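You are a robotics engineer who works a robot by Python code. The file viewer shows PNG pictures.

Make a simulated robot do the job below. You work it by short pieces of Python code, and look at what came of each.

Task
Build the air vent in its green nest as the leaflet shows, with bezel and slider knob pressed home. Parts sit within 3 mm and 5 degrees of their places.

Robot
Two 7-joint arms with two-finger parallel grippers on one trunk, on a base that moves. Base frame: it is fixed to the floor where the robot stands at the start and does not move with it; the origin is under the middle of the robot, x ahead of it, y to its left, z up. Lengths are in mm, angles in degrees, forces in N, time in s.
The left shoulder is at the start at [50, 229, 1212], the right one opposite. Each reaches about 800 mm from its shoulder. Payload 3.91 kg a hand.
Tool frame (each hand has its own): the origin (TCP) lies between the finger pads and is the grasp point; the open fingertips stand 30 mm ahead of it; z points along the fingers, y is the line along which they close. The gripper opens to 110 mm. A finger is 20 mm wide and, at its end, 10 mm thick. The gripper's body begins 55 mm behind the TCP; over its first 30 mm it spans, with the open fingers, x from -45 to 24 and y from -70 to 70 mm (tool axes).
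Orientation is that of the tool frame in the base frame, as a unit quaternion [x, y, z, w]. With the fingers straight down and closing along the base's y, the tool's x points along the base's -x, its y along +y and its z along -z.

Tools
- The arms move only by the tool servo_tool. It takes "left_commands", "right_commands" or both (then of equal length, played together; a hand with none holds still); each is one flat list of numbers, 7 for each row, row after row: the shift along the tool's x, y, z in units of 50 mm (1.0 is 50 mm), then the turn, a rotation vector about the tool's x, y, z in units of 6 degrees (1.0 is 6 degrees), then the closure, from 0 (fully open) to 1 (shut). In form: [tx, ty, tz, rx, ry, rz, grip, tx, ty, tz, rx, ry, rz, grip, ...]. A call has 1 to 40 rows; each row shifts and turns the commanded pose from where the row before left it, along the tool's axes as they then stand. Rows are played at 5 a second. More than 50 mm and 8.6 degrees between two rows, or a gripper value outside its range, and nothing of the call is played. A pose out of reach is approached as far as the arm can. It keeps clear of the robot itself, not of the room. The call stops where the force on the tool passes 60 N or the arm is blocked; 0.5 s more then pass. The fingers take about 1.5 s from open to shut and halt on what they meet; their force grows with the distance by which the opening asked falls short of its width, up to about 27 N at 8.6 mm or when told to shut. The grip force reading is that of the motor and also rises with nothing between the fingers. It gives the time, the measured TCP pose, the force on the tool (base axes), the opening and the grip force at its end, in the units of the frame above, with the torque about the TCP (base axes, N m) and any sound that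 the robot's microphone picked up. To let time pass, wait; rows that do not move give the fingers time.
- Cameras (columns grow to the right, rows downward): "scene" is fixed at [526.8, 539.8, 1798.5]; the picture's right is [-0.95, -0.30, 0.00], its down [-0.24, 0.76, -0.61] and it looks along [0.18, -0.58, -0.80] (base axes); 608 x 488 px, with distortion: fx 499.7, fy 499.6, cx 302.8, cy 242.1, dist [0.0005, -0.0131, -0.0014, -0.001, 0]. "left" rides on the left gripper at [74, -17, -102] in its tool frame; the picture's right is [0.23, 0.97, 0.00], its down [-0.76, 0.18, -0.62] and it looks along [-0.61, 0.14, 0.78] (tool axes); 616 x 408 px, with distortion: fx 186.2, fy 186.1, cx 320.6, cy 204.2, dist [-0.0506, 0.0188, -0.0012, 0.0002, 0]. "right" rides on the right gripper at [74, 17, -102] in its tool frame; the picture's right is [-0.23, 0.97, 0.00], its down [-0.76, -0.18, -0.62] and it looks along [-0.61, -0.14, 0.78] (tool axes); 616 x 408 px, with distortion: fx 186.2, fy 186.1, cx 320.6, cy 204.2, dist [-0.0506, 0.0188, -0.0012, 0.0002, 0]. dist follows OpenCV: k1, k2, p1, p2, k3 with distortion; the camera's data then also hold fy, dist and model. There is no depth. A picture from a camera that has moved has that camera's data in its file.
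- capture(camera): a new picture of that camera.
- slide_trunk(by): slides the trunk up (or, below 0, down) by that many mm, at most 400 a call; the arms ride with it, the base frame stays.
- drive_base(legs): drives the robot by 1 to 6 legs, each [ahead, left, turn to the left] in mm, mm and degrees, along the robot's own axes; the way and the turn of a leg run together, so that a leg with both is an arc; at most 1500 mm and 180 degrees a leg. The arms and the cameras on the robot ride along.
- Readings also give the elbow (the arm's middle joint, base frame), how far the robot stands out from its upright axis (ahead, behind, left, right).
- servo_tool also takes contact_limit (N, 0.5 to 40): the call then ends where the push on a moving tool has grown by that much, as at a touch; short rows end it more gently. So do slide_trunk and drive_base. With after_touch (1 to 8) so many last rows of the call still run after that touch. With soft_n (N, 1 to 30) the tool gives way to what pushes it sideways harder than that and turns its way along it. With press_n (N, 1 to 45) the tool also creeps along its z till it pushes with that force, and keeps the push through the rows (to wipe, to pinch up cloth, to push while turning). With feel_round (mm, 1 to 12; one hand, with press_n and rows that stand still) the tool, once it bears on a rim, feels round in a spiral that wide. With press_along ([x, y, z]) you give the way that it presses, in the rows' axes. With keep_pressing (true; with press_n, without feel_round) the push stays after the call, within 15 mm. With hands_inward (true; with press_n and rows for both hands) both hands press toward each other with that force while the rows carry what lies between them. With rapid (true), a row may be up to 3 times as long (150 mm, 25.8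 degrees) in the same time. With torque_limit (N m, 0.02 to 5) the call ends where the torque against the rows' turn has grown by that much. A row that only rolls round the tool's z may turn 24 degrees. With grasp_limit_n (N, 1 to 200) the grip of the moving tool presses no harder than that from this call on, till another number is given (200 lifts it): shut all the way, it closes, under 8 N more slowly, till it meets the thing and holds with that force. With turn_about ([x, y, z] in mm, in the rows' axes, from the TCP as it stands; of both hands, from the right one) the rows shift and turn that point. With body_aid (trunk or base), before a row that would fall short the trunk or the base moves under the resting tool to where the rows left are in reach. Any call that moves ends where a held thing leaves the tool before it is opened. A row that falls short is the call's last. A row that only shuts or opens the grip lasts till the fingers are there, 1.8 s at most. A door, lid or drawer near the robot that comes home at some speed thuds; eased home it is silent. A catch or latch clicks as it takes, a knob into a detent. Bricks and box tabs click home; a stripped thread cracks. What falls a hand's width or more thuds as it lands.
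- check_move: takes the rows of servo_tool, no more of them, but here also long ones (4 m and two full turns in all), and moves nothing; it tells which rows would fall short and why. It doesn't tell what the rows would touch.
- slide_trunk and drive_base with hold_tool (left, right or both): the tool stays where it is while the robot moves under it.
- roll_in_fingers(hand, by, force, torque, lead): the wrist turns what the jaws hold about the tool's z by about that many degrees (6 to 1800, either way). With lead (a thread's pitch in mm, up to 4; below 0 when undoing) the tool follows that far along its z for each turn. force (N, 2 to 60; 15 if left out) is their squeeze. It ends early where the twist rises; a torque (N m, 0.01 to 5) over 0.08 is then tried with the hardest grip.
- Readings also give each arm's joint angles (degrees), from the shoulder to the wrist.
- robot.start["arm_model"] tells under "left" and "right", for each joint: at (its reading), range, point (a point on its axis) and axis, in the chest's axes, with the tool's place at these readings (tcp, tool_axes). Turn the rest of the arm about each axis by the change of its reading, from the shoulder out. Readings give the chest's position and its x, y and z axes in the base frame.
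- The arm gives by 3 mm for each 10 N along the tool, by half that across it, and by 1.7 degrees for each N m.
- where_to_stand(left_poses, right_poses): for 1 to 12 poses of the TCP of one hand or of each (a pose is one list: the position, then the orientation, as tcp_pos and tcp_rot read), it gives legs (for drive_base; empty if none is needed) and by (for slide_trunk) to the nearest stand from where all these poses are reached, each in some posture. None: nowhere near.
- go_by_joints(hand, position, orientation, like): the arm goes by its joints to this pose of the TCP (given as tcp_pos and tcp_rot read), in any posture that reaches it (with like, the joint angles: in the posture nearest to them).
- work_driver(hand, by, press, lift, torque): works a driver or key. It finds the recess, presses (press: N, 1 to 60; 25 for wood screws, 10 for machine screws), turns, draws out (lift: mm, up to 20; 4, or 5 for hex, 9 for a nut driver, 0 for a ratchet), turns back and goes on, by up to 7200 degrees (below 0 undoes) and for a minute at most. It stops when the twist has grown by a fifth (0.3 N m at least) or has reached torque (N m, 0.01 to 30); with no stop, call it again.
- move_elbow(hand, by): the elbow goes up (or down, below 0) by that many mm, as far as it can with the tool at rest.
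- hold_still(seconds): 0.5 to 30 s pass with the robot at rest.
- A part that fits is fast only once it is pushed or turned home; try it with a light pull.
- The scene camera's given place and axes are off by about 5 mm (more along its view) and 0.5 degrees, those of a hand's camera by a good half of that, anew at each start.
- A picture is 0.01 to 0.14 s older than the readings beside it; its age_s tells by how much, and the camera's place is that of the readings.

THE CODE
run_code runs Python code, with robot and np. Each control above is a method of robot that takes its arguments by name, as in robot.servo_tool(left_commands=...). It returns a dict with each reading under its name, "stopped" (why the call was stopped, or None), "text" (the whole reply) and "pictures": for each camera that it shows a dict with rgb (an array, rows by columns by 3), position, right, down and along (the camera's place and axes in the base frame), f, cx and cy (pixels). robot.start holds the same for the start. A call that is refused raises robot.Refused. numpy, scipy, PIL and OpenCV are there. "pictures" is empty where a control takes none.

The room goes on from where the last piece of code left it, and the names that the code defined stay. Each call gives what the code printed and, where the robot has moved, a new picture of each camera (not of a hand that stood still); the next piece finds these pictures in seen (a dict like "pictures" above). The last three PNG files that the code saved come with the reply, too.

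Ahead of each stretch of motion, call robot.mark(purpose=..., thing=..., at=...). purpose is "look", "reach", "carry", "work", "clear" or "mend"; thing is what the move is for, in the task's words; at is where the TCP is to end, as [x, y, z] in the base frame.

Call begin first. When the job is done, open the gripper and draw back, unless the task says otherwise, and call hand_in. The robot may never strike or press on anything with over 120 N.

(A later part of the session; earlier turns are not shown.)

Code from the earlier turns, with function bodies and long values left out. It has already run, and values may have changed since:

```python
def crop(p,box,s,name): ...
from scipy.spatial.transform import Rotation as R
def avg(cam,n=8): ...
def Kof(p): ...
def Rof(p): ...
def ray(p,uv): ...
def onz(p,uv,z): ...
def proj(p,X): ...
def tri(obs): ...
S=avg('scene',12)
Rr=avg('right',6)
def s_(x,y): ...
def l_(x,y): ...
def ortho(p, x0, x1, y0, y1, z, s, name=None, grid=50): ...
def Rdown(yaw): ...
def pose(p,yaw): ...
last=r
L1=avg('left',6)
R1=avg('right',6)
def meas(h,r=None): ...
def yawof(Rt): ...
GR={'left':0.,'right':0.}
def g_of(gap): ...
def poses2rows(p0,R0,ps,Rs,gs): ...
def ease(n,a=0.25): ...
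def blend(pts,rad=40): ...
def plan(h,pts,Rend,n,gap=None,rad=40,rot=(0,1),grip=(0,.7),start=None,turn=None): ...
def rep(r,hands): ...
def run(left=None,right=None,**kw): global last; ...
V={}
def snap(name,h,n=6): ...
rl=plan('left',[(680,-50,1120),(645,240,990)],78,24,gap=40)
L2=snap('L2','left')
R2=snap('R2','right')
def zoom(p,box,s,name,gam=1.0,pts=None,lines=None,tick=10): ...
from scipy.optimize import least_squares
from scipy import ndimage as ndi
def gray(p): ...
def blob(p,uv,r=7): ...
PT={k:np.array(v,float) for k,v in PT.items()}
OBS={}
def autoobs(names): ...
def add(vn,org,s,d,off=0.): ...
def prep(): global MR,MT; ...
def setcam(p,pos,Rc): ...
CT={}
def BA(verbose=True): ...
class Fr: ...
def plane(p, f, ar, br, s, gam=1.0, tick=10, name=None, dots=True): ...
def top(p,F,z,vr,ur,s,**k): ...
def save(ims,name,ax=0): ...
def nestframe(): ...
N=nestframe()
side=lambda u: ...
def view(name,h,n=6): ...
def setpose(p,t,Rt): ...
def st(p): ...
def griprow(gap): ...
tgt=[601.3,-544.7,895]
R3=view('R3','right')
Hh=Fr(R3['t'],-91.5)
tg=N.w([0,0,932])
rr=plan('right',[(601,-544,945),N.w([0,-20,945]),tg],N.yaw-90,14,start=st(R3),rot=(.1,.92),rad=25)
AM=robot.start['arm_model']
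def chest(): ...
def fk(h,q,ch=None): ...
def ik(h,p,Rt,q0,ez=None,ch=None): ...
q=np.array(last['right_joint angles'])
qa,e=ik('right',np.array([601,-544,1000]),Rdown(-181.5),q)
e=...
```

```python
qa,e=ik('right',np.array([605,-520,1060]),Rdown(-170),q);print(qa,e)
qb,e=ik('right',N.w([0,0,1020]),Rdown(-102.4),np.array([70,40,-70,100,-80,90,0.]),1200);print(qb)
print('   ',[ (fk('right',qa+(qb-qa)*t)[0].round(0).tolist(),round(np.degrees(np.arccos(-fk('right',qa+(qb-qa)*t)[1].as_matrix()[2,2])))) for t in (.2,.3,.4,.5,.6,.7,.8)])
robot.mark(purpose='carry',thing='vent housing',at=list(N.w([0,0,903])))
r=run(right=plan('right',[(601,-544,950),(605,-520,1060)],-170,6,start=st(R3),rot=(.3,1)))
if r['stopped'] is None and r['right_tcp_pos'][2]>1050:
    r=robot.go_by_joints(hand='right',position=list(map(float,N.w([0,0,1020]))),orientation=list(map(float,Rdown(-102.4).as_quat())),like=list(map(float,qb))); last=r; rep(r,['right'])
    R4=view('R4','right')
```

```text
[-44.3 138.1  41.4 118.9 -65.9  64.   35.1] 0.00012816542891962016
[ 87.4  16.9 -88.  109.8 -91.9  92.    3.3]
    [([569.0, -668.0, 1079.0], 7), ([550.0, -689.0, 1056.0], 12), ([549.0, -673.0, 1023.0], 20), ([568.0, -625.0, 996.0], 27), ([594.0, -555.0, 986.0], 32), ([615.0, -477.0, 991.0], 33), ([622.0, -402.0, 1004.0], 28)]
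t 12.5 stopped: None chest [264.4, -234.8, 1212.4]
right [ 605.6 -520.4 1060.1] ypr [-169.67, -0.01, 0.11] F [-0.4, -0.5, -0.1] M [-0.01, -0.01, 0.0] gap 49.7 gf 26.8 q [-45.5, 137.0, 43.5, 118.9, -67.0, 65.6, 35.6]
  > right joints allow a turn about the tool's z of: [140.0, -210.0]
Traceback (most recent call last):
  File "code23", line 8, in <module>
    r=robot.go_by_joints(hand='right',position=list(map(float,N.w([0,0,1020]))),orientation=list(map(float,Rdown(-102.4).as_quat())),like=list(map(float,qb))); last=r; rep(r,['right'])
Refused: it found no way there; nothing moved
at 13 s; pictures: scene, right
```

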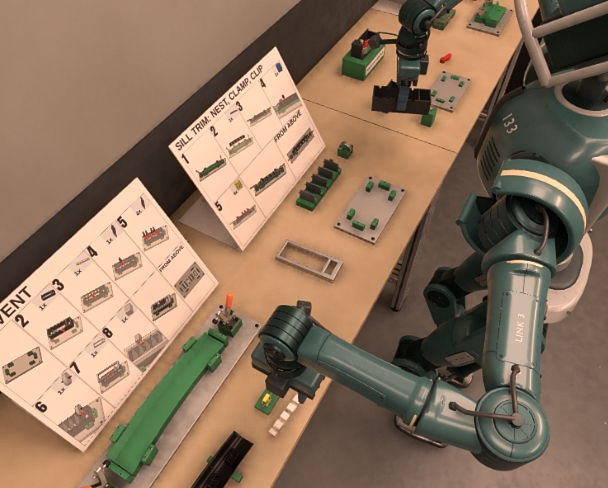

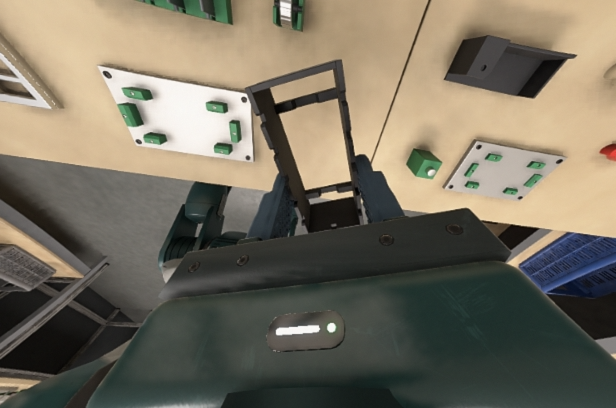

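```python
R4=view('R4','right')
qa=np.array(last['right_joint angles']); pa=fk('right',qa)[0]
def segd(p,a,b):
    t=np.clip((p-a)@(b-a)/((b-a)@(b-a)),0,1); return np.linalg.norm(p-a-t*(b-a))
C=[]
for v,z,yaw in ((0,1010,-102.4),(-60,1020,-115),(-120,1030,-130)):
    for ez in (1100,1150,1200,1260):
        pb=N.w([0,v,z]); qb,e=ik('right',pb,Rdown(yaw),np.array([70,40,-70,100,-80,90,0.]),ez)
        F=[fk('right',qa+(qb-qa)*t) for t in np.linspace(0,1,21)]
        print(v,ez,qb,round(e,1),'dev',round(max(segd(f[0],pa,pb) for f in F)),'minz',round(min(f[0][2] for f in F)),'tilt',round(max(np.degrees(np.arccos(-f[1].as_matrix()[2,2])) for f in F)))
        C.append((pb,yaw,qb))
```

```text
R4 tm [ 604.8 -520.4 1060.2] N [  36.3 -207.6 1060.2] ypr [-169.67, -0.01, 0.09]
0 1100 [  67.1   13.6  -69.5  110.  -107.   110.6   -0.3] 0.0 dev 198 minz 947 tilt 25
0 1150 [ 77.5  16.4 -79.8 110.  -99.2 100.2   2.2] 0.0 dev 188 minz 965 tilt 28
0 1200 [ 87.7  17.2 -90.  110.  -92.3  90.2   3.2] 0.0 dev 179 minz 981 tilt 33
0 1260 [  99.8   16.  -102.1  110.   -84.2   78.1    2.8] 0.0 dev 170 minz 1000 tilt 39
-60 1100 [  65.6   24.   -65.   117.7 -104.1  112.4    9.1] 0.0 dev 191 minz 970 tilt 20
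-60 1150 [ 76.4  27.4 -76.3 117.7 -97.5 102.   11.1] 0.0 dev 183 minz 983 tilt 23
-60 1200 [ 87.3  28.7 -87.7 117.7 -91.6  92.   11.9] 0.0 dev 175 minz 995 tilt 27
-60 1260 [ 100.5   27.8 -101.4  117.7  -84.7   80.1   11.6] 0.0 dev 168 minz 1010 tilt 34
-120 1100 [  62.8   34.2  -58.6  123.3 -101.5  114.3   18.5] 0.0 dev 188 minz 991 tilt 16
-120 1150 [ 74.4  38.6 -71.4 123.3 -95.6 103.9  20.1] 0.0 dev 181 minz 1000 tilt 18
-120 1200 [ 86.7  40.6 -84.9 123.3 -90.4  93.9  20.7] 0.0 dev 177 minz 1008 tilt 22
-120 1260 [ 101.9   39.9 -101.4  123.3  -84.4   82.    20.1] 0.0 dev 170 minz 1018 tilt 28
at 13 s; pictures: none, as the robot has not moved
```

```python
for i,like in ((6,True),(10,True),(11,True),(9,True),(2,False)):
    pb,yaw,qb=C[i]
    try:
        kw=dict(like=list(map(float,qb))) if like else {}
        r=robot.go_by_joints(hand='right',position=list(map(float,pb)),orientation=list(map(float,Rdown(yaw).as_quat())),**kw); last=r; rep(r,['right']); R5=view('R5','right'); break
    except robot.Refused as e: print(i,e)
```

```text
6 it found no way there; nothing moved
10 it found no way there; nothing moved
11 it found no way there; nothing moved
9 it found no way there; nothing moved
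2 it found no way there; nothing moved
at 13 s; pictures: scene
```

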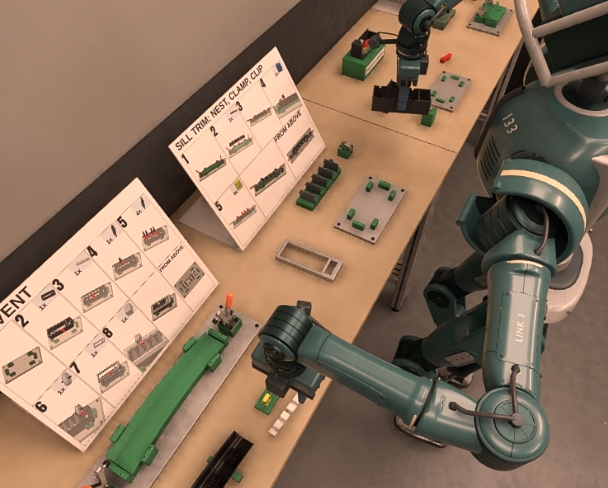

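```python
C=[]
for u,v,z,yaw in ((0,-120,1080,-130),(10,-170,1060,-150),(30,-200,1060,-165)):
    for ez in (1130,1180):
        pb=N.w([u,v,z]); qb,e=ik('right',pb,Rdown(yaw),np.array([70,40,-70,100,-80,90,0.]),ez)
        F=[fk('right',qa+(qb-qa)*t) for t in np.linspace(0,1,21)]
        print(v,ez,qb,round(e,1),'dev',round(max(segd(f[0],pa,pb) for f in F)),'minz',round(min(f[0][2] for f in F)),'tilt',round(max(np.degrees(np.arccos(-f[1].as_matrix()[2,2])) for f in F)))
        C.append((pb,yaw,qb))
for i in range(len(C)):
    pb,yaw,qb=C[i]
    try:
        r=robot.go_by_joints(hand='right',position=list(map(float,pb)),orientation=list(map(float,Rdown(yaw).as_quat())),like=list(map(float,qb))); last=r; rep(r,['right']); R5=view('R5','right'); break
    except robot.Refused as e: print(i,e)
else:
    print(robot.check_move(right_commands=plan('right',[N.w([0,-10,980]),N.w([0,0,932])],N.yaw-90,14,start=st(R4)))['text'])
```

```text
-120 1130 [ 72.8  34.3 -59.2 122.2 -91.4 115.   21.8] 0.0 dev 178 minz 1029 tilt 19
-120 1180 [ 81.1  37.6 -68.5 122.2 -87.4 107.3  21.7] 0.0 dev 175 minz 1036 tilt 21
-170 1130 [ 66.9  43.5 -55.6 123.6 -94.6 113.9  32.2] 0.0 dev 186 minz 1025 tilt 14
-170 1180 [ 79.9  48.1 -70.8 123.6 -89.2 103.4  32.6] 0.0 dev 183 minz 1031 tilt 16
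-200 1130 [ 65.2  47.1 -52.8 120.2 -95.9 114.   39.4] 0.0 dev 196 minz 1028 tilt 11
-200 1180 [ 79.   52.  -69.6 120.2 -90.  103.5  40. ] 0.0 dev 194 minz 1032 tilt 14
0 it found no way there; nothing moved
1 it found no way there; nothing moved
2 it found no way there; nothing moved
3 it found no way there; nothing moved
4 it found no way there; nothing moved
5 it found no way there; nothing moved
right hand would fall short: row 7, 8, 9, 10, 11, 12, 13, 14 (row 7: joint 1, 2 at its end (1 is at the shoulder); short by 24.0 mm and 6.0 degrees; another posture of the arm reaches the last pose; with body_aid the robot looks for a place from which the rows are in reach)
at 13 s; pictures: scene
```

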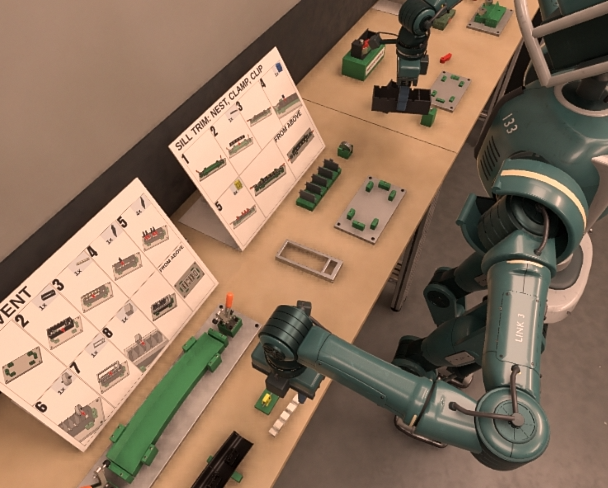

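```python
def jac(h,q,ch=None):
    a,b,_=fk(h,q,ch); J=np.zeros((6,7))
    for i in range(7):
        d=np.zeros(7); d[i]=.01; a2,b2,_=fk(h,q+d,ch); J[:,i]=np.r_[a2-a,(b2*b.inv()).as_rotvec(degrees=True)*5]/.01
    return a,b,J
def sim(h,q,rows,ch=None,sub=4):
    q=np.array(q,float); p,Rt,_=fk(h,q,ch); out=[]
    for row in np.array(rows).reshape(-1,7):
        dp=Rt.apply(row[:3]*50)/sub
        for k in range(sub):
            p=p+dp; Rt=Rt*R.from_rotvec(row[3:6]*6/sub,degrees=True)
            for it in range(2):
                a,b,J=jac(h,q,ch); e=np.r_[p-a,(Rt*b.inv()).as_rotvec(degrees=True)*5]
                q=q+J.T@np.linalg.solve(J@J.T+1e-3*np.eye(6),e)
        out.append(np.r_[q,fk(h,q,ch)[2][3][2],p])
    return np.array(out)
print(sim('right',robot.start['right_joint angles'],plan('right',[(600,-540,990)],-180,24,turn=-1,start=st(R1)))[-1])
print(sim('left',robot.start['left_joint angles'],rl)[-1])
for pts in ([(480,-560,1060),(470,-550,960)],[(490,-590,1040),(480,-590,970)],[(470,-570,980)],[(450,-560,980)]):
    o=sim('right',qa,plan('right',pts,-150,10,start=st(R4))); print(pts);print(o[[3,5,7,9]])
    o=sim('right',o[-1,:7],plan('right',[N.w([0,0,945])],-102.4,10,start=(np.array(pts[-1],float),Rdown(-150))));print(o[[2,5,9]])
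```

```text
[ -46.   144.4   26.8  119.4  -68.7   47.3   43.4 1378.3  600.1 -538.   990.2]
[ 109.   108.9 -109.4  108.4  -96.1   90.7  -89.6 1179.2  645.2  242.4  990.6]
[(480, -560, 1060), (470, -550, 960)]
[[ -35.5  121.8   37.2  134.4  -73.1   70.6   31.1 1344.5  526.8 -542.7 1060.6]
 [ -30.9  110.6   30.9  142.8  -80.5   75.    27.8 1305.5  482.2 -554.3 1041.3]
 [ -40.3  112.2   26.6  144.4  -92.9   67.2   28.2 1296.2  473.5 -550.2  989.4]
 [ -47.   114.7   25.3  143.9 -100.    62.3   29.5 1292.5  470.6 -547.3  960.4]]
[[ -58.3  135.1   38.3  139.1  -96.3   55.4   32.  1318.7  507.6 -485.8  956.7]
 [ -66.4  155.6   50.3  126.4  -88.6   54.1   22.5 1316.4  560.4 -398.1  951.3]
 [ -73.   172.    58.5  107.8  -81.1   57.8    3.1 1292.6  615.  -307.3  945.8]]
[(490, -590, 1040), (480, -590, 970)]
[[ -38.1  122.1   36.2  130.7  -74.6   69.4   28.1 1340.1  542.5 -555.9 1049.7]
 [ -31.7  109.6   29.7  136.9  -81.1   75.5   21.4 1299.4  502.9 -579.4 1037.8]
 [ -34.4  103.6   23.8  139.4  -91.2   74.1   17.1 1268.8  484.3 -587.3  996.5]
 [ -39.1  104.5   21.8  139.2  -96.4   69.6   16.  1266.4  480.6 -587.3  970.4]]
[[ -54.4  128.9   35.2  137.3  -93.4   57.1   22.6 1317.6  515.  -515.6  964.1]
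 [ -65.   153.    48.9  126.5  -87.6   54.1   19.1 1320.2  564.2 -413.2  955.1]
 [ -72.7  172.3   58.1  107.8  -80.7   57.4    3.  1294.5  615.  -307.3  945.8]]
[(470, -570, 980)]
[[ -43.4  128.2   37.5  129.6  -75.9   63.9   32.1 1347.6  554.4 -536.6 1030.5]
 [ -41.7  121.6   32.3  135.6  -82.8   64.1   29.  1329.2  521.5 -548.6 1010.8]
 [ -39.2  113.6   25.7  140.8  -90.5   65.9   24.6 1303.3  488.7 -560.7  991.2]
 [ -36.9  107.9   21.1  143.2  -95.2   68.2   21.2 1282.8  470.6 -567.3  980.4]]
[[ -53.1  131.7   35.8  139.6  -92.5   56.3   26.5 1328.5  507.6 -500.7  971.5]
 [ -63.9  154.6   49.1  127.1  -86.8   53.4   20.6 1326.4  560.4 -405.6  958.9]
 [ -72.1  172.6   57.5  107.8  -80.2   56.8    2.9 1297.1  615.  -307.3  945.8]]
[(450, -560, 980)]
[[ -42.7  127.9   37.2  131.4  -76.4   63.8   33.5 1348.3  546.8 -532.8 1030.4]
 [ -40.7  121.    31.7  138.5  -83.8   64.2   31.3 1329.1  509.1 -542.4 1010.8]
 [ -37.7  112.2   24.1  144.7  -92.4   66.8   27.6 1299.9  471.4 -552.   991.2]
 [ -34.7  105.4   18.5  147.7  -97.7   70.1   24.2 1274.4  450.6 -557.3  980.4]]
[[ -53.1  132.    35.8  142.7  -94.6   56.3   30.5 1329.1  492.7 -493.3  971.5]
 [ -64.   155.    49.4  128.5  -87.7   53.4   22.7 1326.6  552.8 -401.8  958.9]
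 [ -72.3  172.5   57.7  107.8  -80.4   57.     2.9 1296.3  615.  -307.3  945.8]]
at 13 s; pictures: none, as the robot has not moved
```

```python
def simelb(h,q,dz,ch=None):
    q=np.array(q,float); p,Rt,pts=fk(h,q,ch); z0=pts[3][2]; lo,hi=np.array(AM[h]['range']).T
    for i in range(300):
        a,b,J=jac(h,q,ch); nv=np.linalg.svd(J)[2][-1]
        if (fk(h,q+nv*.5,ch)[2][3][2]-fk(h,q,ch)[2][3][2])*dz<0: nv=-nv
        e=np.r_[p-a,(Rt*b.inv()).as_rotvec(degrees=True)*5]
        q=q+nv*1.5+np.linalg.pinv(J)@e
        if abs(fk(h,q,ch)[2][3][2]-z0)>abs(dz) or (q<lo).any() or (q>hi).any(): break
    return q
for P in ((490,-600,1050),(480,-590,1040),(470,-590,1040),(480,-620,1040),(470,-620,1040),(490,-640,1040),(460,-620,1030)):
    o=sim('right',qa,plan('right',[P],-150,6,start=st(R4)))[-1]
    q2=simelb('right',o[:7],-130)
    o2=sim('right',q2,plan('right',[N.w([0,0,945])],-102.4,10,start=(np.array(P,float),Rdown(-150))),sub=2)
    print(P,o[:8],q2,o2[-1,:8])
```

```text
(490, -600, 1050) [ -26.4  101.    29.4  137.2  -81.5   84.4   10.1 1266.1] [-66.7  96.   72.5 137.2 -84.2  92.1  11.1] [ -86.8  165.9   72.5  107.8  -92.3   73.1    4.  1223.3]
(480, -590, 1040) [ -26.6  100.5   27.8  140.2  -83.4   83.2   12.8 1263.1] [-66.   95.5  69.8 140.2 -85.8  90.5  13.5] [ -86.   166.1   71.7  107.8  -91.7   72.3    4.1 1227.5]
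(470, -590, 1040) [ -24.5   96.8   27.   142.   -84.4   86.4   12.9 1246.5] [-66.9  93.4  71.1 142.  -85.9  91.4  13.4] [ -86.5  165.9   72.2  107.8  -92.1   72.8    4.1 1224.7]
(480, -620, 1040) [ -23.5   91.9   27.   137.   -86.3   91.1    5.9 1222.7] [-66.6  90.9  70.8 137.  -86.7  92.5   6. ] [ -86.4  166.    72.1  107.8  -92.    72.7    4.1 1225.4]
(470, -620, 1040) [ -22.    87.4   27.5  138.7  -87.5   95.3    5.8 1201. ] [  6.2  68.    7.9 138.7 -94.5 115.7   5.4] [  49.9   10.6  -63.4  107.8 -125.9  114.7  -10.  1020.6]
(490, -640, 1040) [ -23.8   91.2   27.4  132.8  -86.8   91.8    1.5 1219.3] [-66.   90.6  70.  132.8 -87.2  92.7   1.6] [ -86.   166.1   71.7  107.8  -91.7   72.3    4.1 1227.3]
(460, -620, 1030) [ -22.4   82.2   27.5  140.4  -90.8   98.6    5.2 1175.3] [ -1.2  67.   13.4 140.4 -96.4 115.    4.1] [  49.8   10.5  -63.2  107.8 -126.   114.8  -10.1 1020.2]
at 13 s; pictures: none, as the robot has not moved
```

```python
P=(463,-630,1025)
o=sim('right',qa,plan('right',[P],-150,6,start=st(R4)))[-1]; print(o,simelb('right',o[:7],-80))
robot.mark(purpose='mend',thing='vent housing (arm posture cannot reach the nest)',at=list(P))
r=run(right=plan('right',[P],-150,6,start=st(R4))); print(r['right_elbow'])
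if r['right_joint angles'][1]<88:
    r=robot.move_elbow(hand='right',by=-80); last=r; rep(r,['right']); print(r['right_elbow'])
R5=view('R5','right')
rr=plan('right',[N.w([-3,-25,975]),N.w([0,-.8,930])],N.yaw-90,13,start=st(R5),rot=(0,.9))
print(robot.check_move(right_commands=rr)['text'])
```

```text
[ -23.1   80.8   27.7  138.7  -92.4   99.1    2.7 1168.1  463.4 -627.3 1025.4] [ -2.9  65.7  15.  138.7 -98.4 115.5   1. ]
t 14.4 stopped: None chest [264.4, -234.7, 1212.4]
right [ 463.7 -628.4 1025.6] ypr [-150.09, 0.03, -0.11] F [0.3, -0.7, -0.9] M [-0.01, -0.02, 0.04] gap 49.7 gf 27.4 q [-21.5, 79.9, 26.6, 138.7, -92.6, 100.1, 2.6]
  > right joints allow a turn about the tool's z of: [170.0, -170.0]
[203.1, -770.8, 1160.6]
t 15.4 stopped: None chest [264.5, -234.8, 1212.6]
right [ 463.2 -629.5 1026.6] ypr [-150.2, 0.28, -0.16] F [0.2, -0.7, -1.2] M [0.03, -0.01, -0.01] gap 49.7 gf 26.8 q [-4.2, 66.6, 16.0, 138.6, -97.7, 114.5, 1.1]
[215.5, -753.1, 1093.1]
R5 tm [ 462.6 -630.6 1025.9] N [ -78.9 -345.8 1025.9] ypr [-150.15, 0.21, -0.22]
every row is in reach
at 15 s; pictures: scene, right
```

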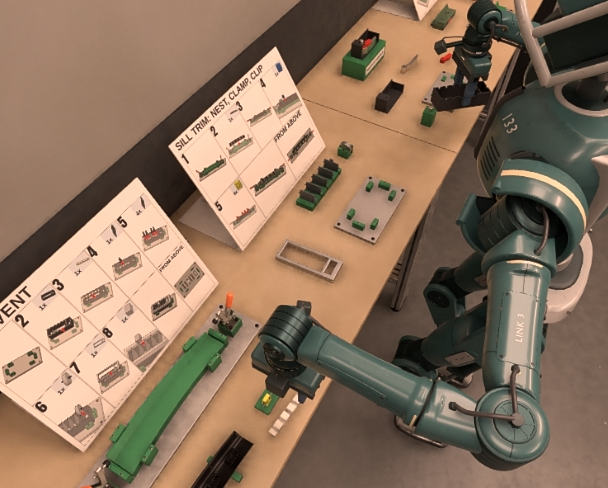

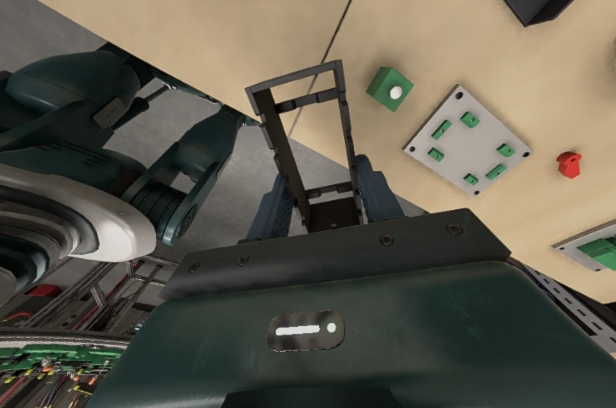

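```python
robot.mark(purpose='carry',thing='vent housing',at=list(N.w([0,-.8,903])))
r=run(right=rr); print(r['right_elbow'])
R6=view('R6','right')
autoobs(['R3','R4','R5','R6'])
zoom(R6,(150,40,480,260),4.5,'a.png',.7)
```

```text
t 18.4 stopped: None chest [264.2, -236.5, 1213.6]
right [ 611.3 -306.8  926.2] ypr [-102.75, -0.16, 0.02] F [-0.1, -1.1, -0.7] M [0.04, 0.03, 0.0] gap 49.7 gf 26.7 q [68.5, 16.2, -85.9, 107.2, -110.4, 94.2, 0.3]
  > right joints allow a turn about the tool's z of: [180.0, -170.0]
[531.1, -595.2, 1099.6]
R6 tm [ 611.4 -307.6  926.6] N [ -3.    1.7 926.6] ypr [-102.71, -0.2, -0.0]
R3 n0 [201.3 240.7] [-0.6 -0.3] | R3 n1 [153.8 167.9] [-0.6 -0.6] | R3 m0 [550. 227.] [-0.7  0.2] | 
R4 n0 [247.5 157.5] [-0.2  0.4] | R4 n1 [243.7  99.3] [-0.1  0.6] | R4 n2 [138.2 141.2] [0.1 0.3] | R4 n3 [106.8  74.2] [0.2 0.6] | R4 m0 [450.5 186.4] [-0.4  0.4] | R4 m1 [478.5 146.6] [ 3.  -0.8] | R4 m2 [519.7 197.3] [-0.2  0.3] | R4 m3 [559. 161.] [-0.7  0.5] | 
R5 m0 [411.9 148.7] [-0.5  0.1] | R5 m1 [458.7  95.2] [ 3.7 -0.7] | R5 m2 [476.3 192.3] [-0.5 -0. ] | R5 m3 [525.7 154.1] [-0.8 -0.1] | 
R6 n2 [236.4  54.3] [-0.4 -0.7] |
at 18 s; pictures: scene, right, a.png
```

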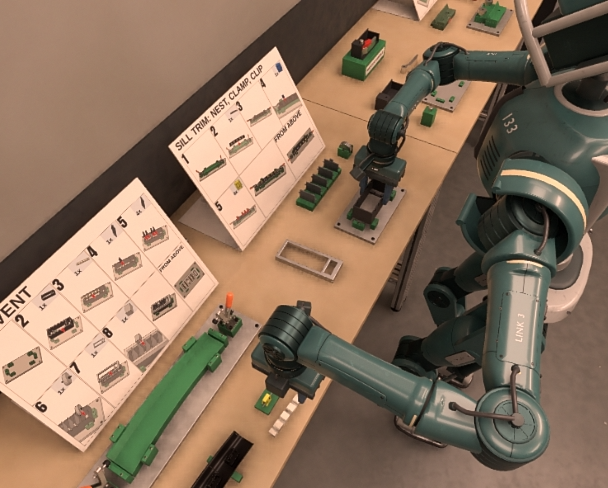

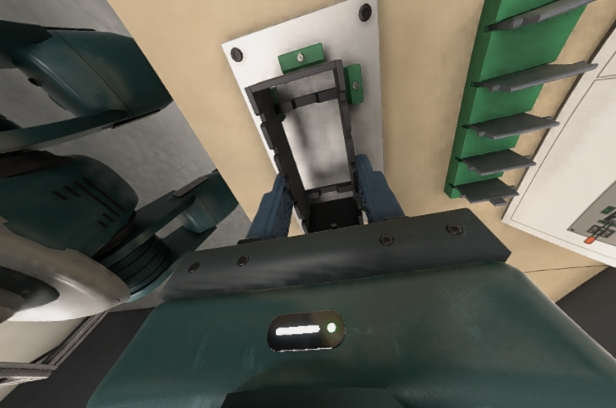

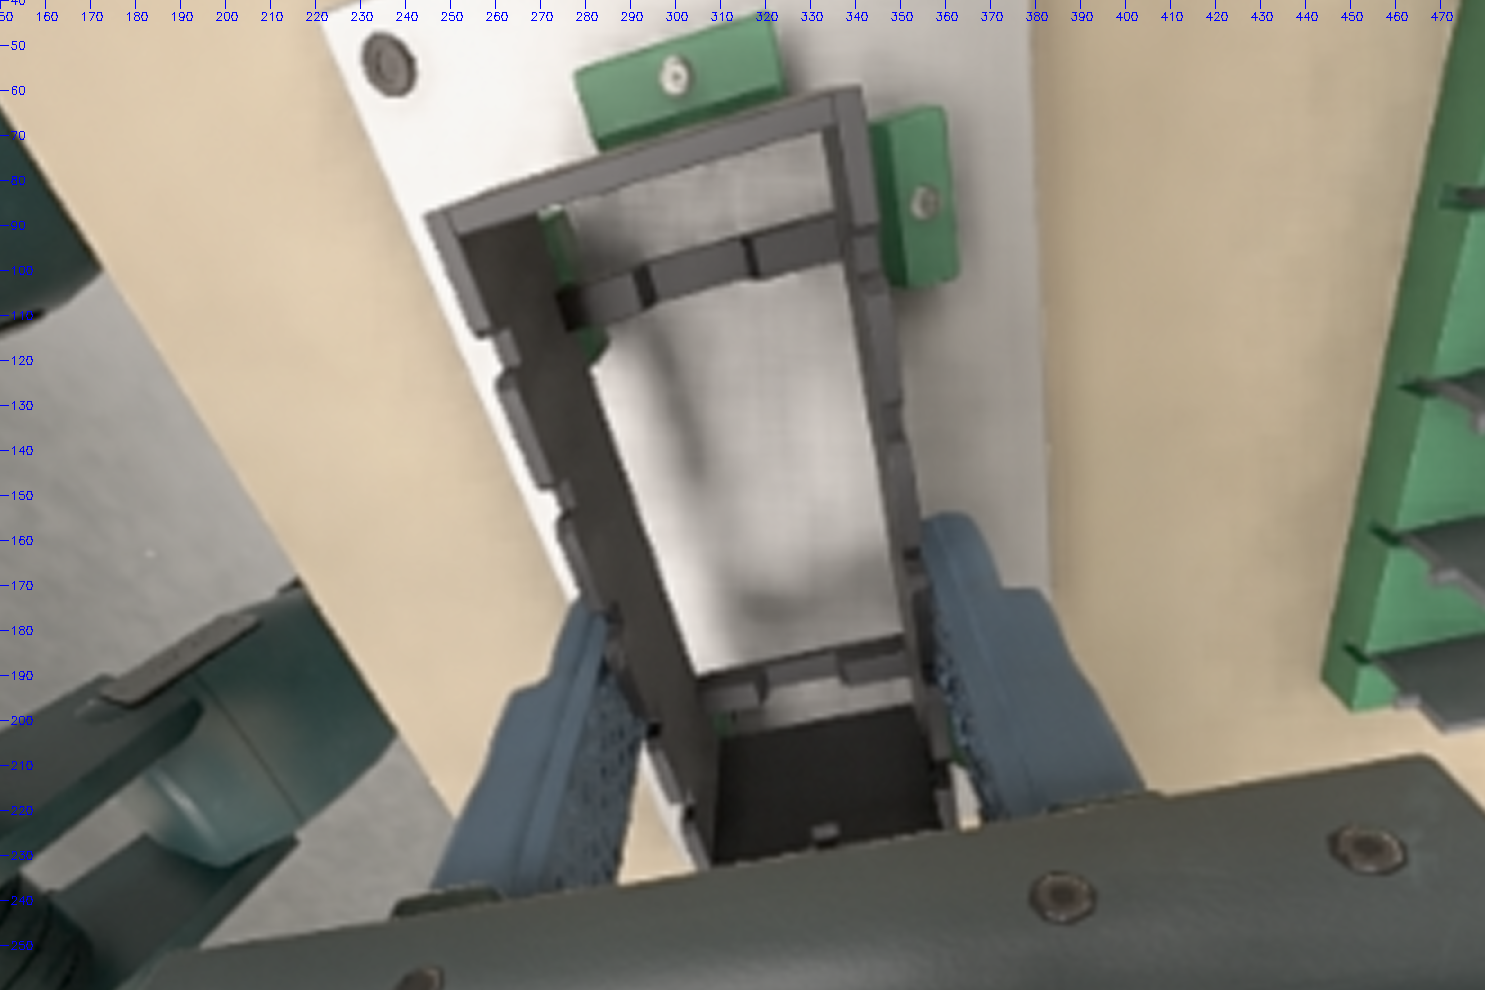

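```python
add('R6',(150,40),4.5,dict(bl=(676,76),bfl=(925,203)))
def blob2(p,uv,r=13):
    g=gray(p); g=np.pad(g,20,mode='edge'); x,y=int(round(uv[0]))+20,int(round(uv[1]))+20
    w=g[y-r:y+r+1,x-r:x+r+1]; bg=np.percentile(w,70); lo=np.percentile(w[r-2:r+3,r-2:r+3],50)
    m=w<(lo+bg)/2; lab,_=ndi.label(m); m=ndi.binary_fill_holes(lab==lab[r,r]); c=ndi.binary_erosion(m); m=ndi.binary_dilation(m)
    wt=np.maximum(np.clip((bg*.93-w)/(bg*.93-(lo*.9+bg*.1)),0,1)*m,c); Y,X=np.mgrid[-r:r+1,-r:r+1]
    return np.array([x-20+(wt*X).sum()/wt.sum(),y-20+(wt*Y).sum()/wt.sum()])
for k in ('n2','n3'):
    u=proj(R6,PT[k])[0]; OBS['R6',k]=blob2(R6,u); print(k,u,OBS['R6',k])
BA(); N=nestframe(); print(N.o,N.yaw,N.l(R6['t']),yawof(R6['R']))
zoom(R6,(436,0,616,225),6,'a.png',.6)
Hh=Fr(R6['t'],yawof(R6['R'])[0]+90)
save([top(R6,N,R6['t'][2]-7,(80,-80),(32,-32),8,gam=.6)],'b.png')
```

```text
n2 [236.7  55. ] [236.4  54.3]
n3 [364.9  13.5] [364.8  12.3]
cost 20.3 dof 137
L [-0.89, -0.41, -0.95, -0.01, 0.08, 0.19] [0.55, 0.33, 0.95, 0.09, 0.12, 0.08]
R [-1.88, -1.84, 0.27, 0.03, 0.18, -0.05] [0.39, 0.23, 0.92, 0.04, 0.07, 0.08]
S [ 1.6  0.6  2.7 -0.2 -0.2 -0.1] fing [-0.2  0.2  0.6]
L0 [-0.12, -0.03, 0.23, -0.01, -0.0, -0.02]
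R0 [0.26, 0.19, -0.01, -0.0, -0.01, 0.05]
L1 [-0.14, 0.31, -0.36, 0.01, 0.01, 0.02]
R1 [0.05, 0.04, 0.08, 0.02, -0.01, -0.02]
L2 [-0.0, 0.0, -0.0, -0.0, -0.0, -0.0]
R2 [-0.02, 0.0, -0.06, 0.01, -0.01, -0.03]
R3 [-0.37, -0.17, 0.13, 0.01, -0.0, 0.04]
R4 [0.41, -0.18, 0.0, 0.01, -0.03, -0.02]
R5 [0.08, -0.09, 0.2, -0.03, -0.01, -0.01]
R6 [-0.14, -0.07, -0.26, -0.01, 0.0, -0.01]
n0 [ 549.7 -388.8  859. ]; n1 [ 639.5 -408.5  859. ]; n2 [ 588.9 -211.   859. ]; s0 [772.8  89.3 858.8]; m0 [ 471.1 -769.1  858.8]; m2 [ 436.3 -927.5  858.8]; m3 [ 516.5 -945.3  858.8]; n3 [ 678.6 -230.9  859. ]; s1 [862.5  69.4 859. ]; m1 [ 551.2 -786.8  858.8]; bfl [ 657.8 -264.1  876.3]; bl [ 630.7 -233.4  876.3]; bnl [ 593.3 -249.9  876.3]; bnr [ 569.9 -355.1  876.2]; br [ 597.2 -385.9  876.2]; bfr [ 634.6 -369.4  876.2]; hfl [ 671.2 -521.3  887.5]; hfr [ 670.2 -570.6  887.4]; hnr [ 531.  -567.5  886.8]; hnl [ 532.3 -518.5  887.6]; 
[[-0.3, -0.2], [0.3, 0.5], [-0.2, 0.1], [-0.3, -0.2], [0.1, 0.1], [-0.0, -0.3], [0.2, 0.3], [0.1, 0.0], [-0.1, -0.6], [0.2, -0.2], [-0.4, 1.0], [0.0, 0.3], [-0.3, -0.3]]
[ 614.  -309.7    0. ] -12.430407324302394 [ -3.1   1.5 926.3] [-102.7   -0.2    0. ]
at 18 s; pictures: a.png, b.png
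```

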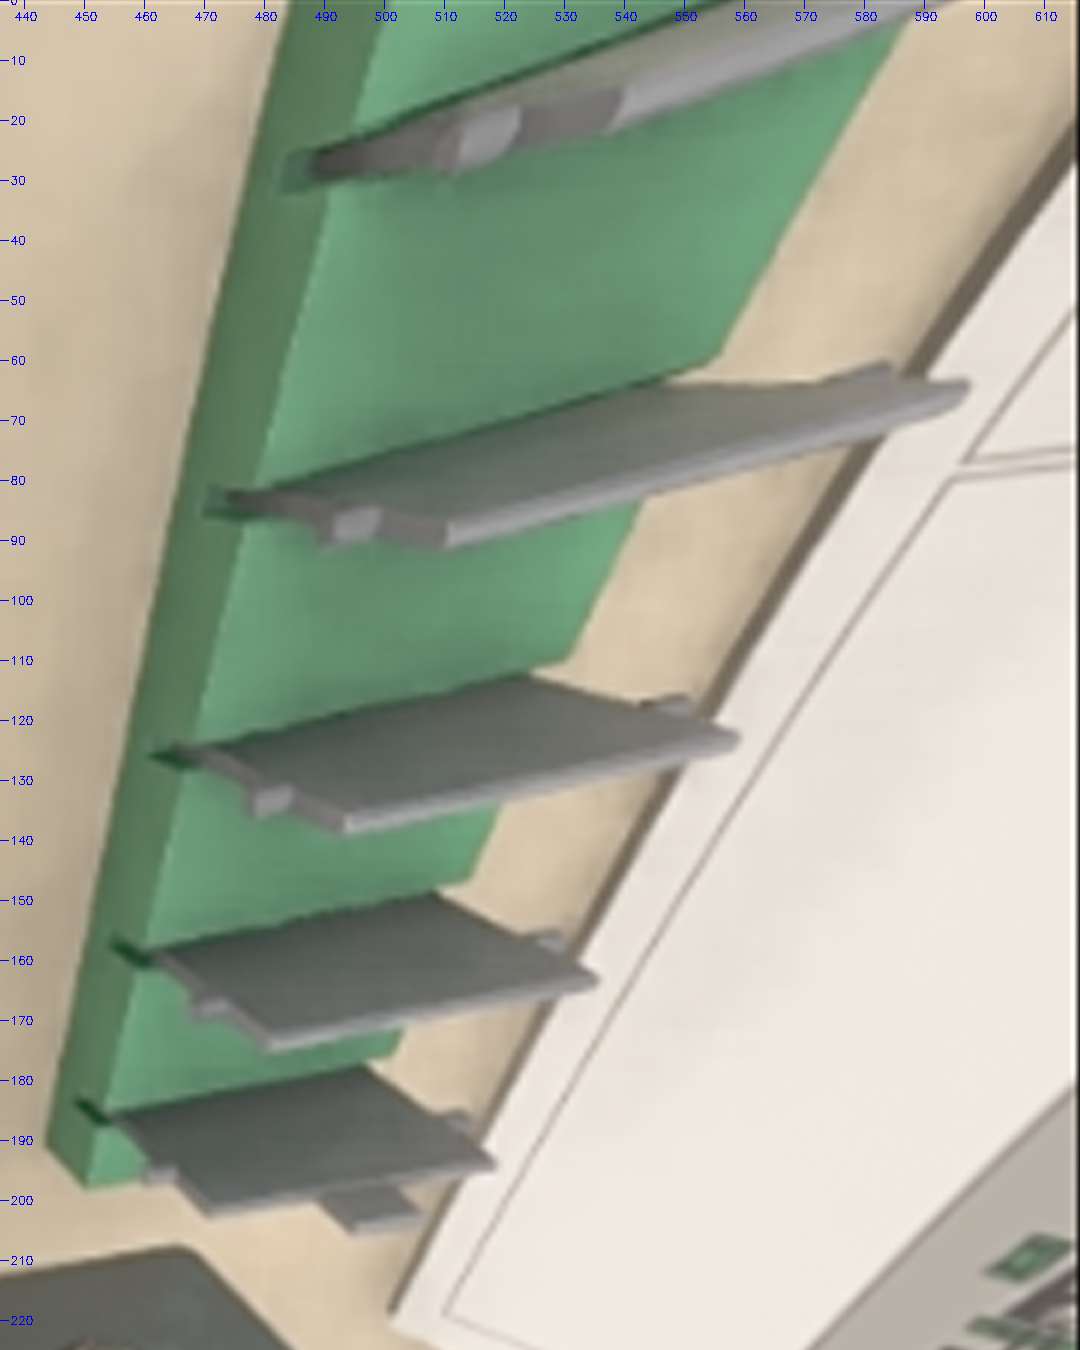

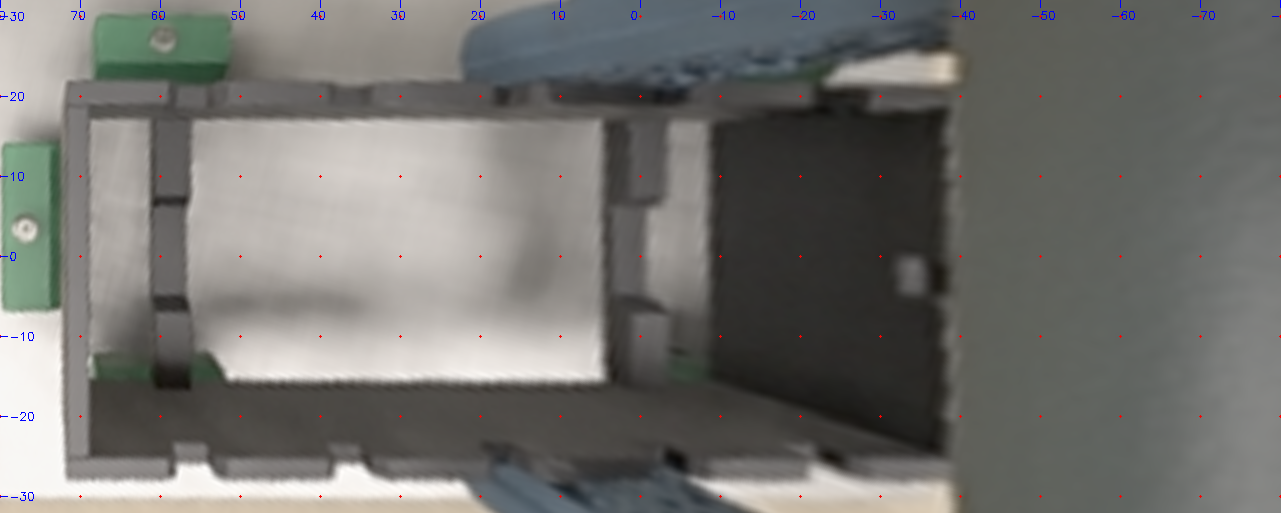

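```python
r=run(right=plan('right',[N.w([-.2,-.8,920]),N.w([-.2,-.8,900.5])],N.yaw-90,8,start=st(R6),rad=3,rot=(0,.3)),contact_limit=5)
R7=view('R7','right')
def pnp(p,extra={},keys=('n0','n1','n2','n3'),show=True):
    o={}
    for k in keys:
        u=proj(p,PT[k])[0]
        if 6<u[0]<610 and 6<u[1]<240:
            b=blob2(p,u)
            if np.linalg.norm(b-u)<3: o[k]=b
    o.update(extra); p['obs']=o
    def f(d):
        setpose(p,p['tm']+d[:3],R.from_rotvec(d[3:],degrees=True)*p['Rm'])
        return np.r_[d/[.55,.55,.55,.06,.06,.06],((proj(p,[PT[k] for k in o])-list(o.values()))/.2).ravel() if o else []]
    s=least_squares(f,np.zeros(6),loss='soft_l1',f_scale=2); f(s.x)
    if show: print('pnp',list(o),'d',s.x.round(2).tolist(),'res',(s.fun[6:]*.2).round(2).tolist(),'N',N.l(p['t']).round(2).tolist())
pnp(R7)
save([top(R7,N,895.6,(80,-80),(32,-32),8,gam=.6)],'b.png')
```

```text
t 19.8 stopped: stopped in row 5 (right hand): the force on the tool changed by as much as was asked; the commanded pose now lies on the row's line, as far along as the tool got chest [264.1, -236.4, 1213.6]
right [ 616.5 -309.5  919.9] ypr [-102.34, -0.16, 0.02] F [-0.6, 0.2, -0.8] M [0.01, 0.05, -0.05] gap 49.7 gf 27.3 q [68.1, 16.6, -86.3, 106.2, -110.8, 93.4, -1.3]
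  > right joints allow a turn about the tool's z of: [180.0, -170.0]
  > stopped in row 5 (right hand): the force on the tool changed by as much as was asked; the commanded pose now lies on the row's line, as far along as the tool got
R7 tm [ 616.1 -310.6  919.8] N [  2.2  -0.4 919.8] ypr [-102.36, -0.17, 0.0]
pnp ['n2', 'n3'] d [-0.92, -0.4, -0.26, -0.01, 0.02, -0.1] res [-0.08, -0.39, 0.03, 0.38] N [1.44, -0.97, 919.55]
at 20 s; pictures: scene, right, b.png
```

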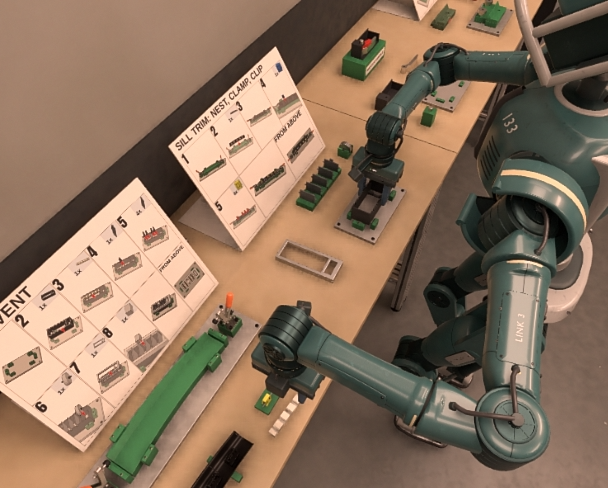

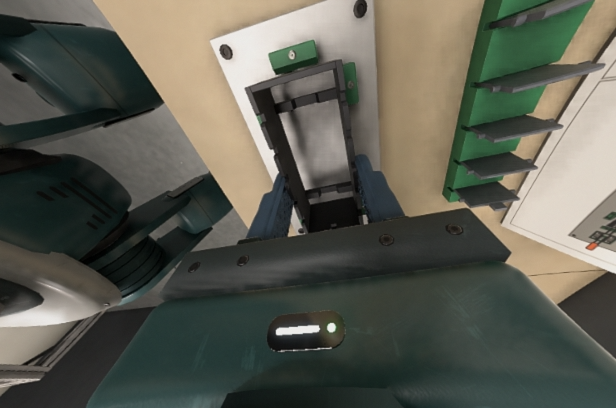

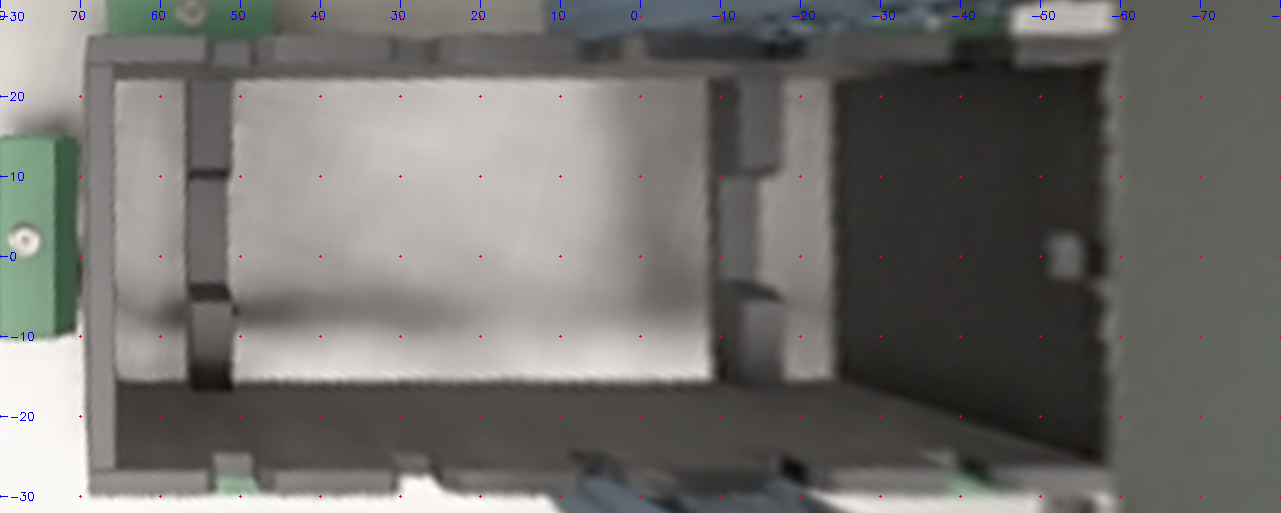

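```python
def lin(h,start,pts,ns,Rend=None,gap=None):
    p0,R0=start; ps=[];a=p0
    for b,n in zip(pts,ns):
        b=np.array(b,float); ps+=[a+(b-a)*(i+1)/n for i in range(n)]; a=b
    Re=R0 if Rend is None else (Rdown(Rend) if np.isscalar(Rend) else Rend)
    rv=(Re*R0.inv()).as_rotvec()
    return poses2rows(p0,R0,ps,[R.from_rotvec(rv*min(1,(i+1)/ns[0]))*R0 for i in range(len(ps))],[GR[h] if gap is None else g_of(gap)]*len(ps))
def still(h,n=3): return ([0.]*6+[GR[h]])*n
r=run(right=lin('right',st(R7),[N.w([0,-.8,917]),N.w([0,-.8,901])],[2,6],N.yaw-90),contact_limit=8)
R8=view('R8','right');pnp(R8)
save([top(R8,N,895.6,(80,-80),(32,-32),8,gam=.6)],'b.png')
```

```text
t 22.3 stopped: stopped in row 8 (right hand): the force on the tool changed by as much as was asked; the commanded pose now lies on the row's line, as far along as the tool got chest [264.1, -236.2, 1213.5]
right [ 614.7 -309.6  904.6] ypr [-102.34, 0.23, -0.11] F [-2.4, 2.2, 0.7] M [-0.01, 0.02, -0.1] gap 49.7 gf 26.6 q [66.7, 17.0, -87.4, 105.5, -112.3, 91.5, -1.8]
  > right joints allow a turn about the tool's z of: [190.0, -170.0]
  > stopped in row 8 (right hand): the force on the tool changed by as much as was asked; the commanded pose now lies on the row's line, as far along as the tool got
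R8 tm [ 613.9 -310.4  904.3] N [  0.1  -0.7 904.3] ypr [-102.42, 0.23, -0.22]
pnp ['n2'] d [0.23, -0.34, -0.16, -0.01, -0.0, -0.0] res [0.03, 0.01] N [0.36, -0.95, 904.15]
at 22 s; pictures: scene, right, b.png
```

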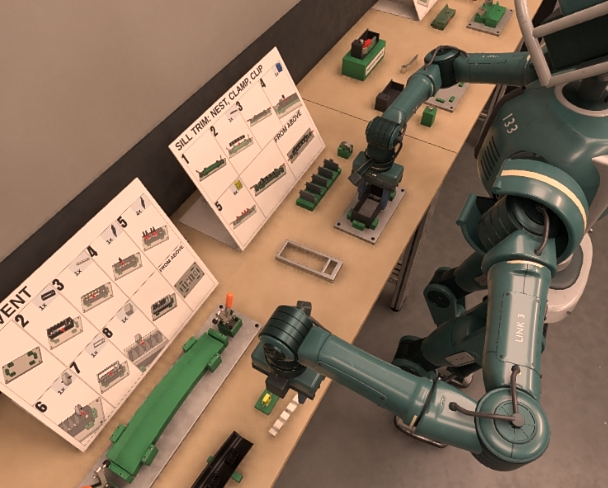

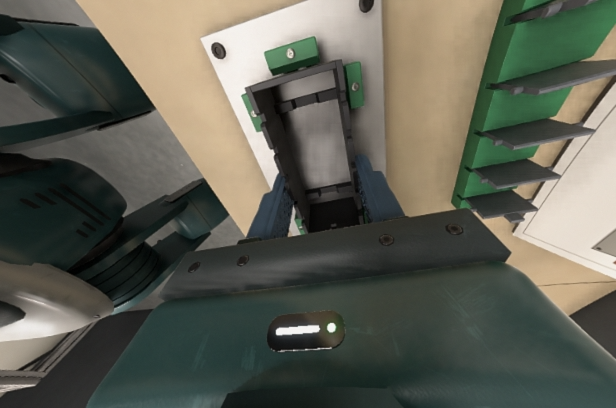

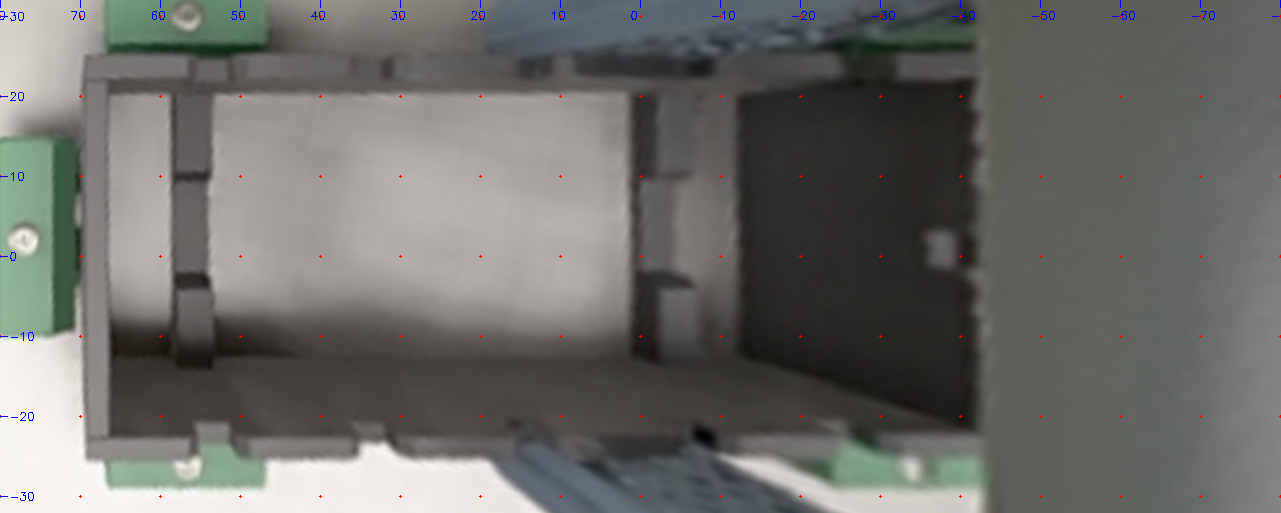

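```python
r6=lambda x,y:(436+x/6,y/6); r1=lambda x,y:(416+x/7-.45,40+y/7-.45)
for a,b in (((447,535),(647,1022)),((968,387),(597,1133)),((347,824),(528,1050))):
    X,e=tri([(R6,r6(*a)),(R1,r1(*b))]); print(N.l(X),e)
zt=X[2]
print(N.l(onz(R6,[r6(*a) for a in ((447,535),(968,387),(347,824),(738,738),(272,1046),(597,980),(212,1213),(495,1164))],zt)))
save([top(p,N,zt,(90,-180),(190,110),4.5,gam=.7) for p in (R6,L1,R4)],'a.png')
# link bar
l2=lambda x,y:(200+x/7,80+y/7); s0=lambda x,y:(180+x/5-.4,270+y/5-.4)
for a,b in (((880,82),(608,588)),((962,116),(634,607)),((700,636),(444,805)),((767,655),(471,827))):
    X,e=tri([(L2,l2(*a)),(S,s0(*b))]); print(X,N.l(X),e)
```

```text
[129.   30.8 889.4] [array([-1.2,  0.1]), array([0. , 0.3])]
[169.9  31.5 890.1] [array([-2.3,  0.5]), array([0.1, 0.3])]
[130.1  -1.1 890. ] [array([0.8, 0. ]), array([-0. , -0.2])]
[[129.3  30.9 890. ]
 [171.1  31.3 890. ]
 [129.5  -1.  890. ]
 [171.   -0.8 890. ]
 [129.6 -33.6 890. ]
 [170.9 -32.8 890. ]
 [129.2 -64.9 890. ]
 [170.8 -64.9 890. ]]
[641.8 192.  863.3] [-80.9 495.9 863.3] [array([ 0.4, -0.1]), array([-0.2, -0. ])]
[629.4 196.4 864.2] [-93.9 497.6 864.2] [array([-0.1,  0. ]), array([ 0., -0.])]
[674.4 288.2 862.9] [-69.7 596.9 862.9] [array([ 0., -0.]), array([-0., -0.])]
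[661.8 292.5 862.5] [-83.  598.4 862.5] [array([-0.4,  0.1]), array([0.3, 0.1])]
at 22 s; pictures: a.png
```

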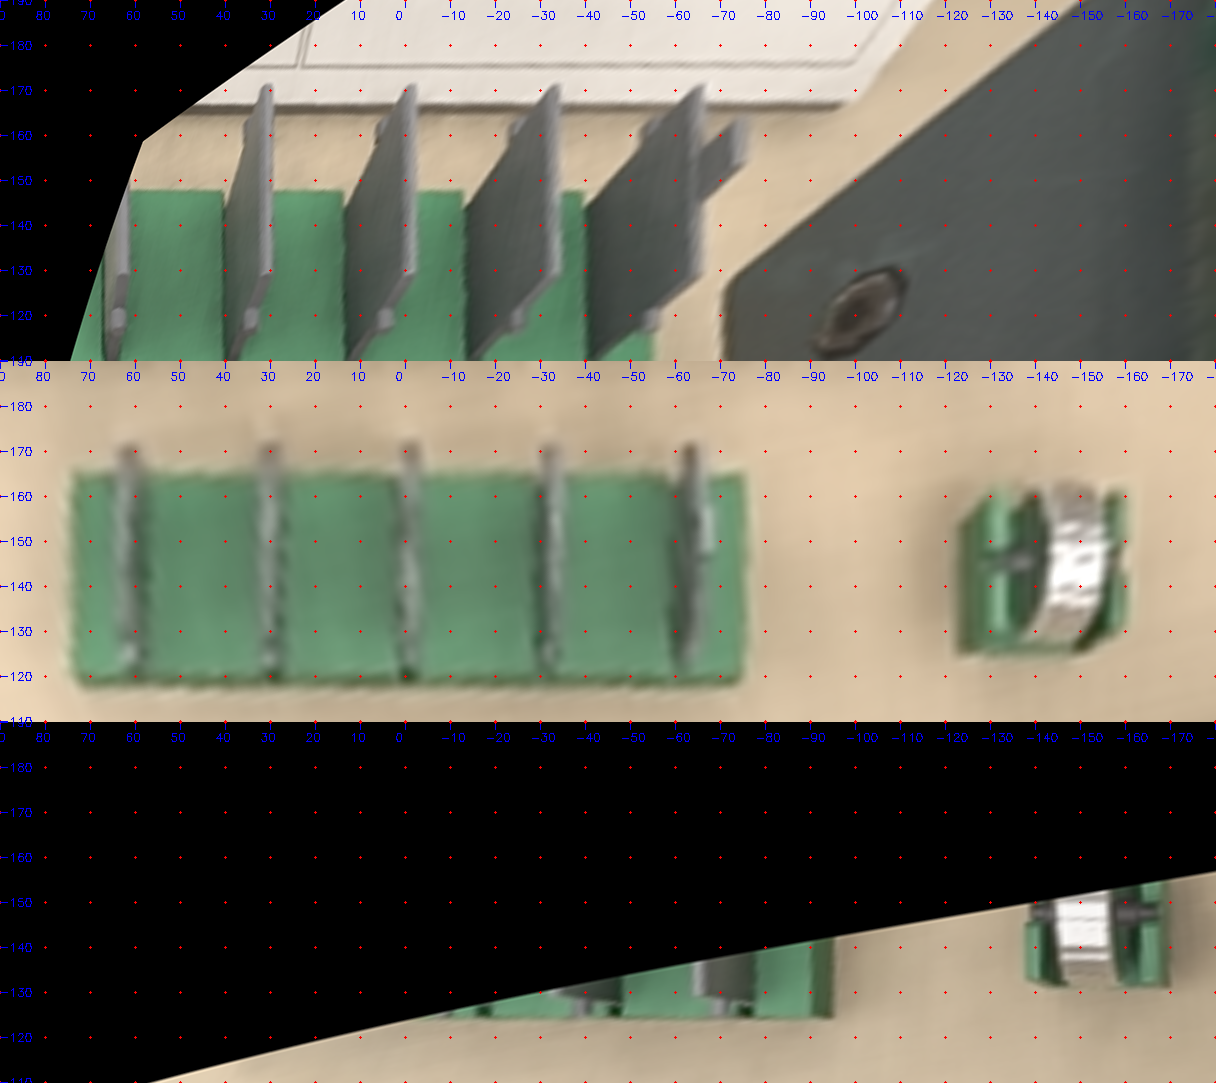

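```python
face=lambda v:(lambda a,b:N.w(np.c_[a,np.full(a.size,v),b]))
save([np.concatenate([plane(p,face(v),(115,185),(908,848),9,gam=.6,tick=5) for v in (-62.8,-30.8)],1) for p in (R6,R8)],'a.png')
Lk=Fr((651.9,242.3),np.degrees(np.arctan2(96.15,32.5))-90);print(Lk.yaw)
save([top(p,Lk,863,(60,-60),(15,-15),10,gam=1.5,tick=5) for p in (L2,S,Rr,L1)],'b.png')
```

```text
-18.67594849943312
at 22 s; pictures: a.png, b.png
```

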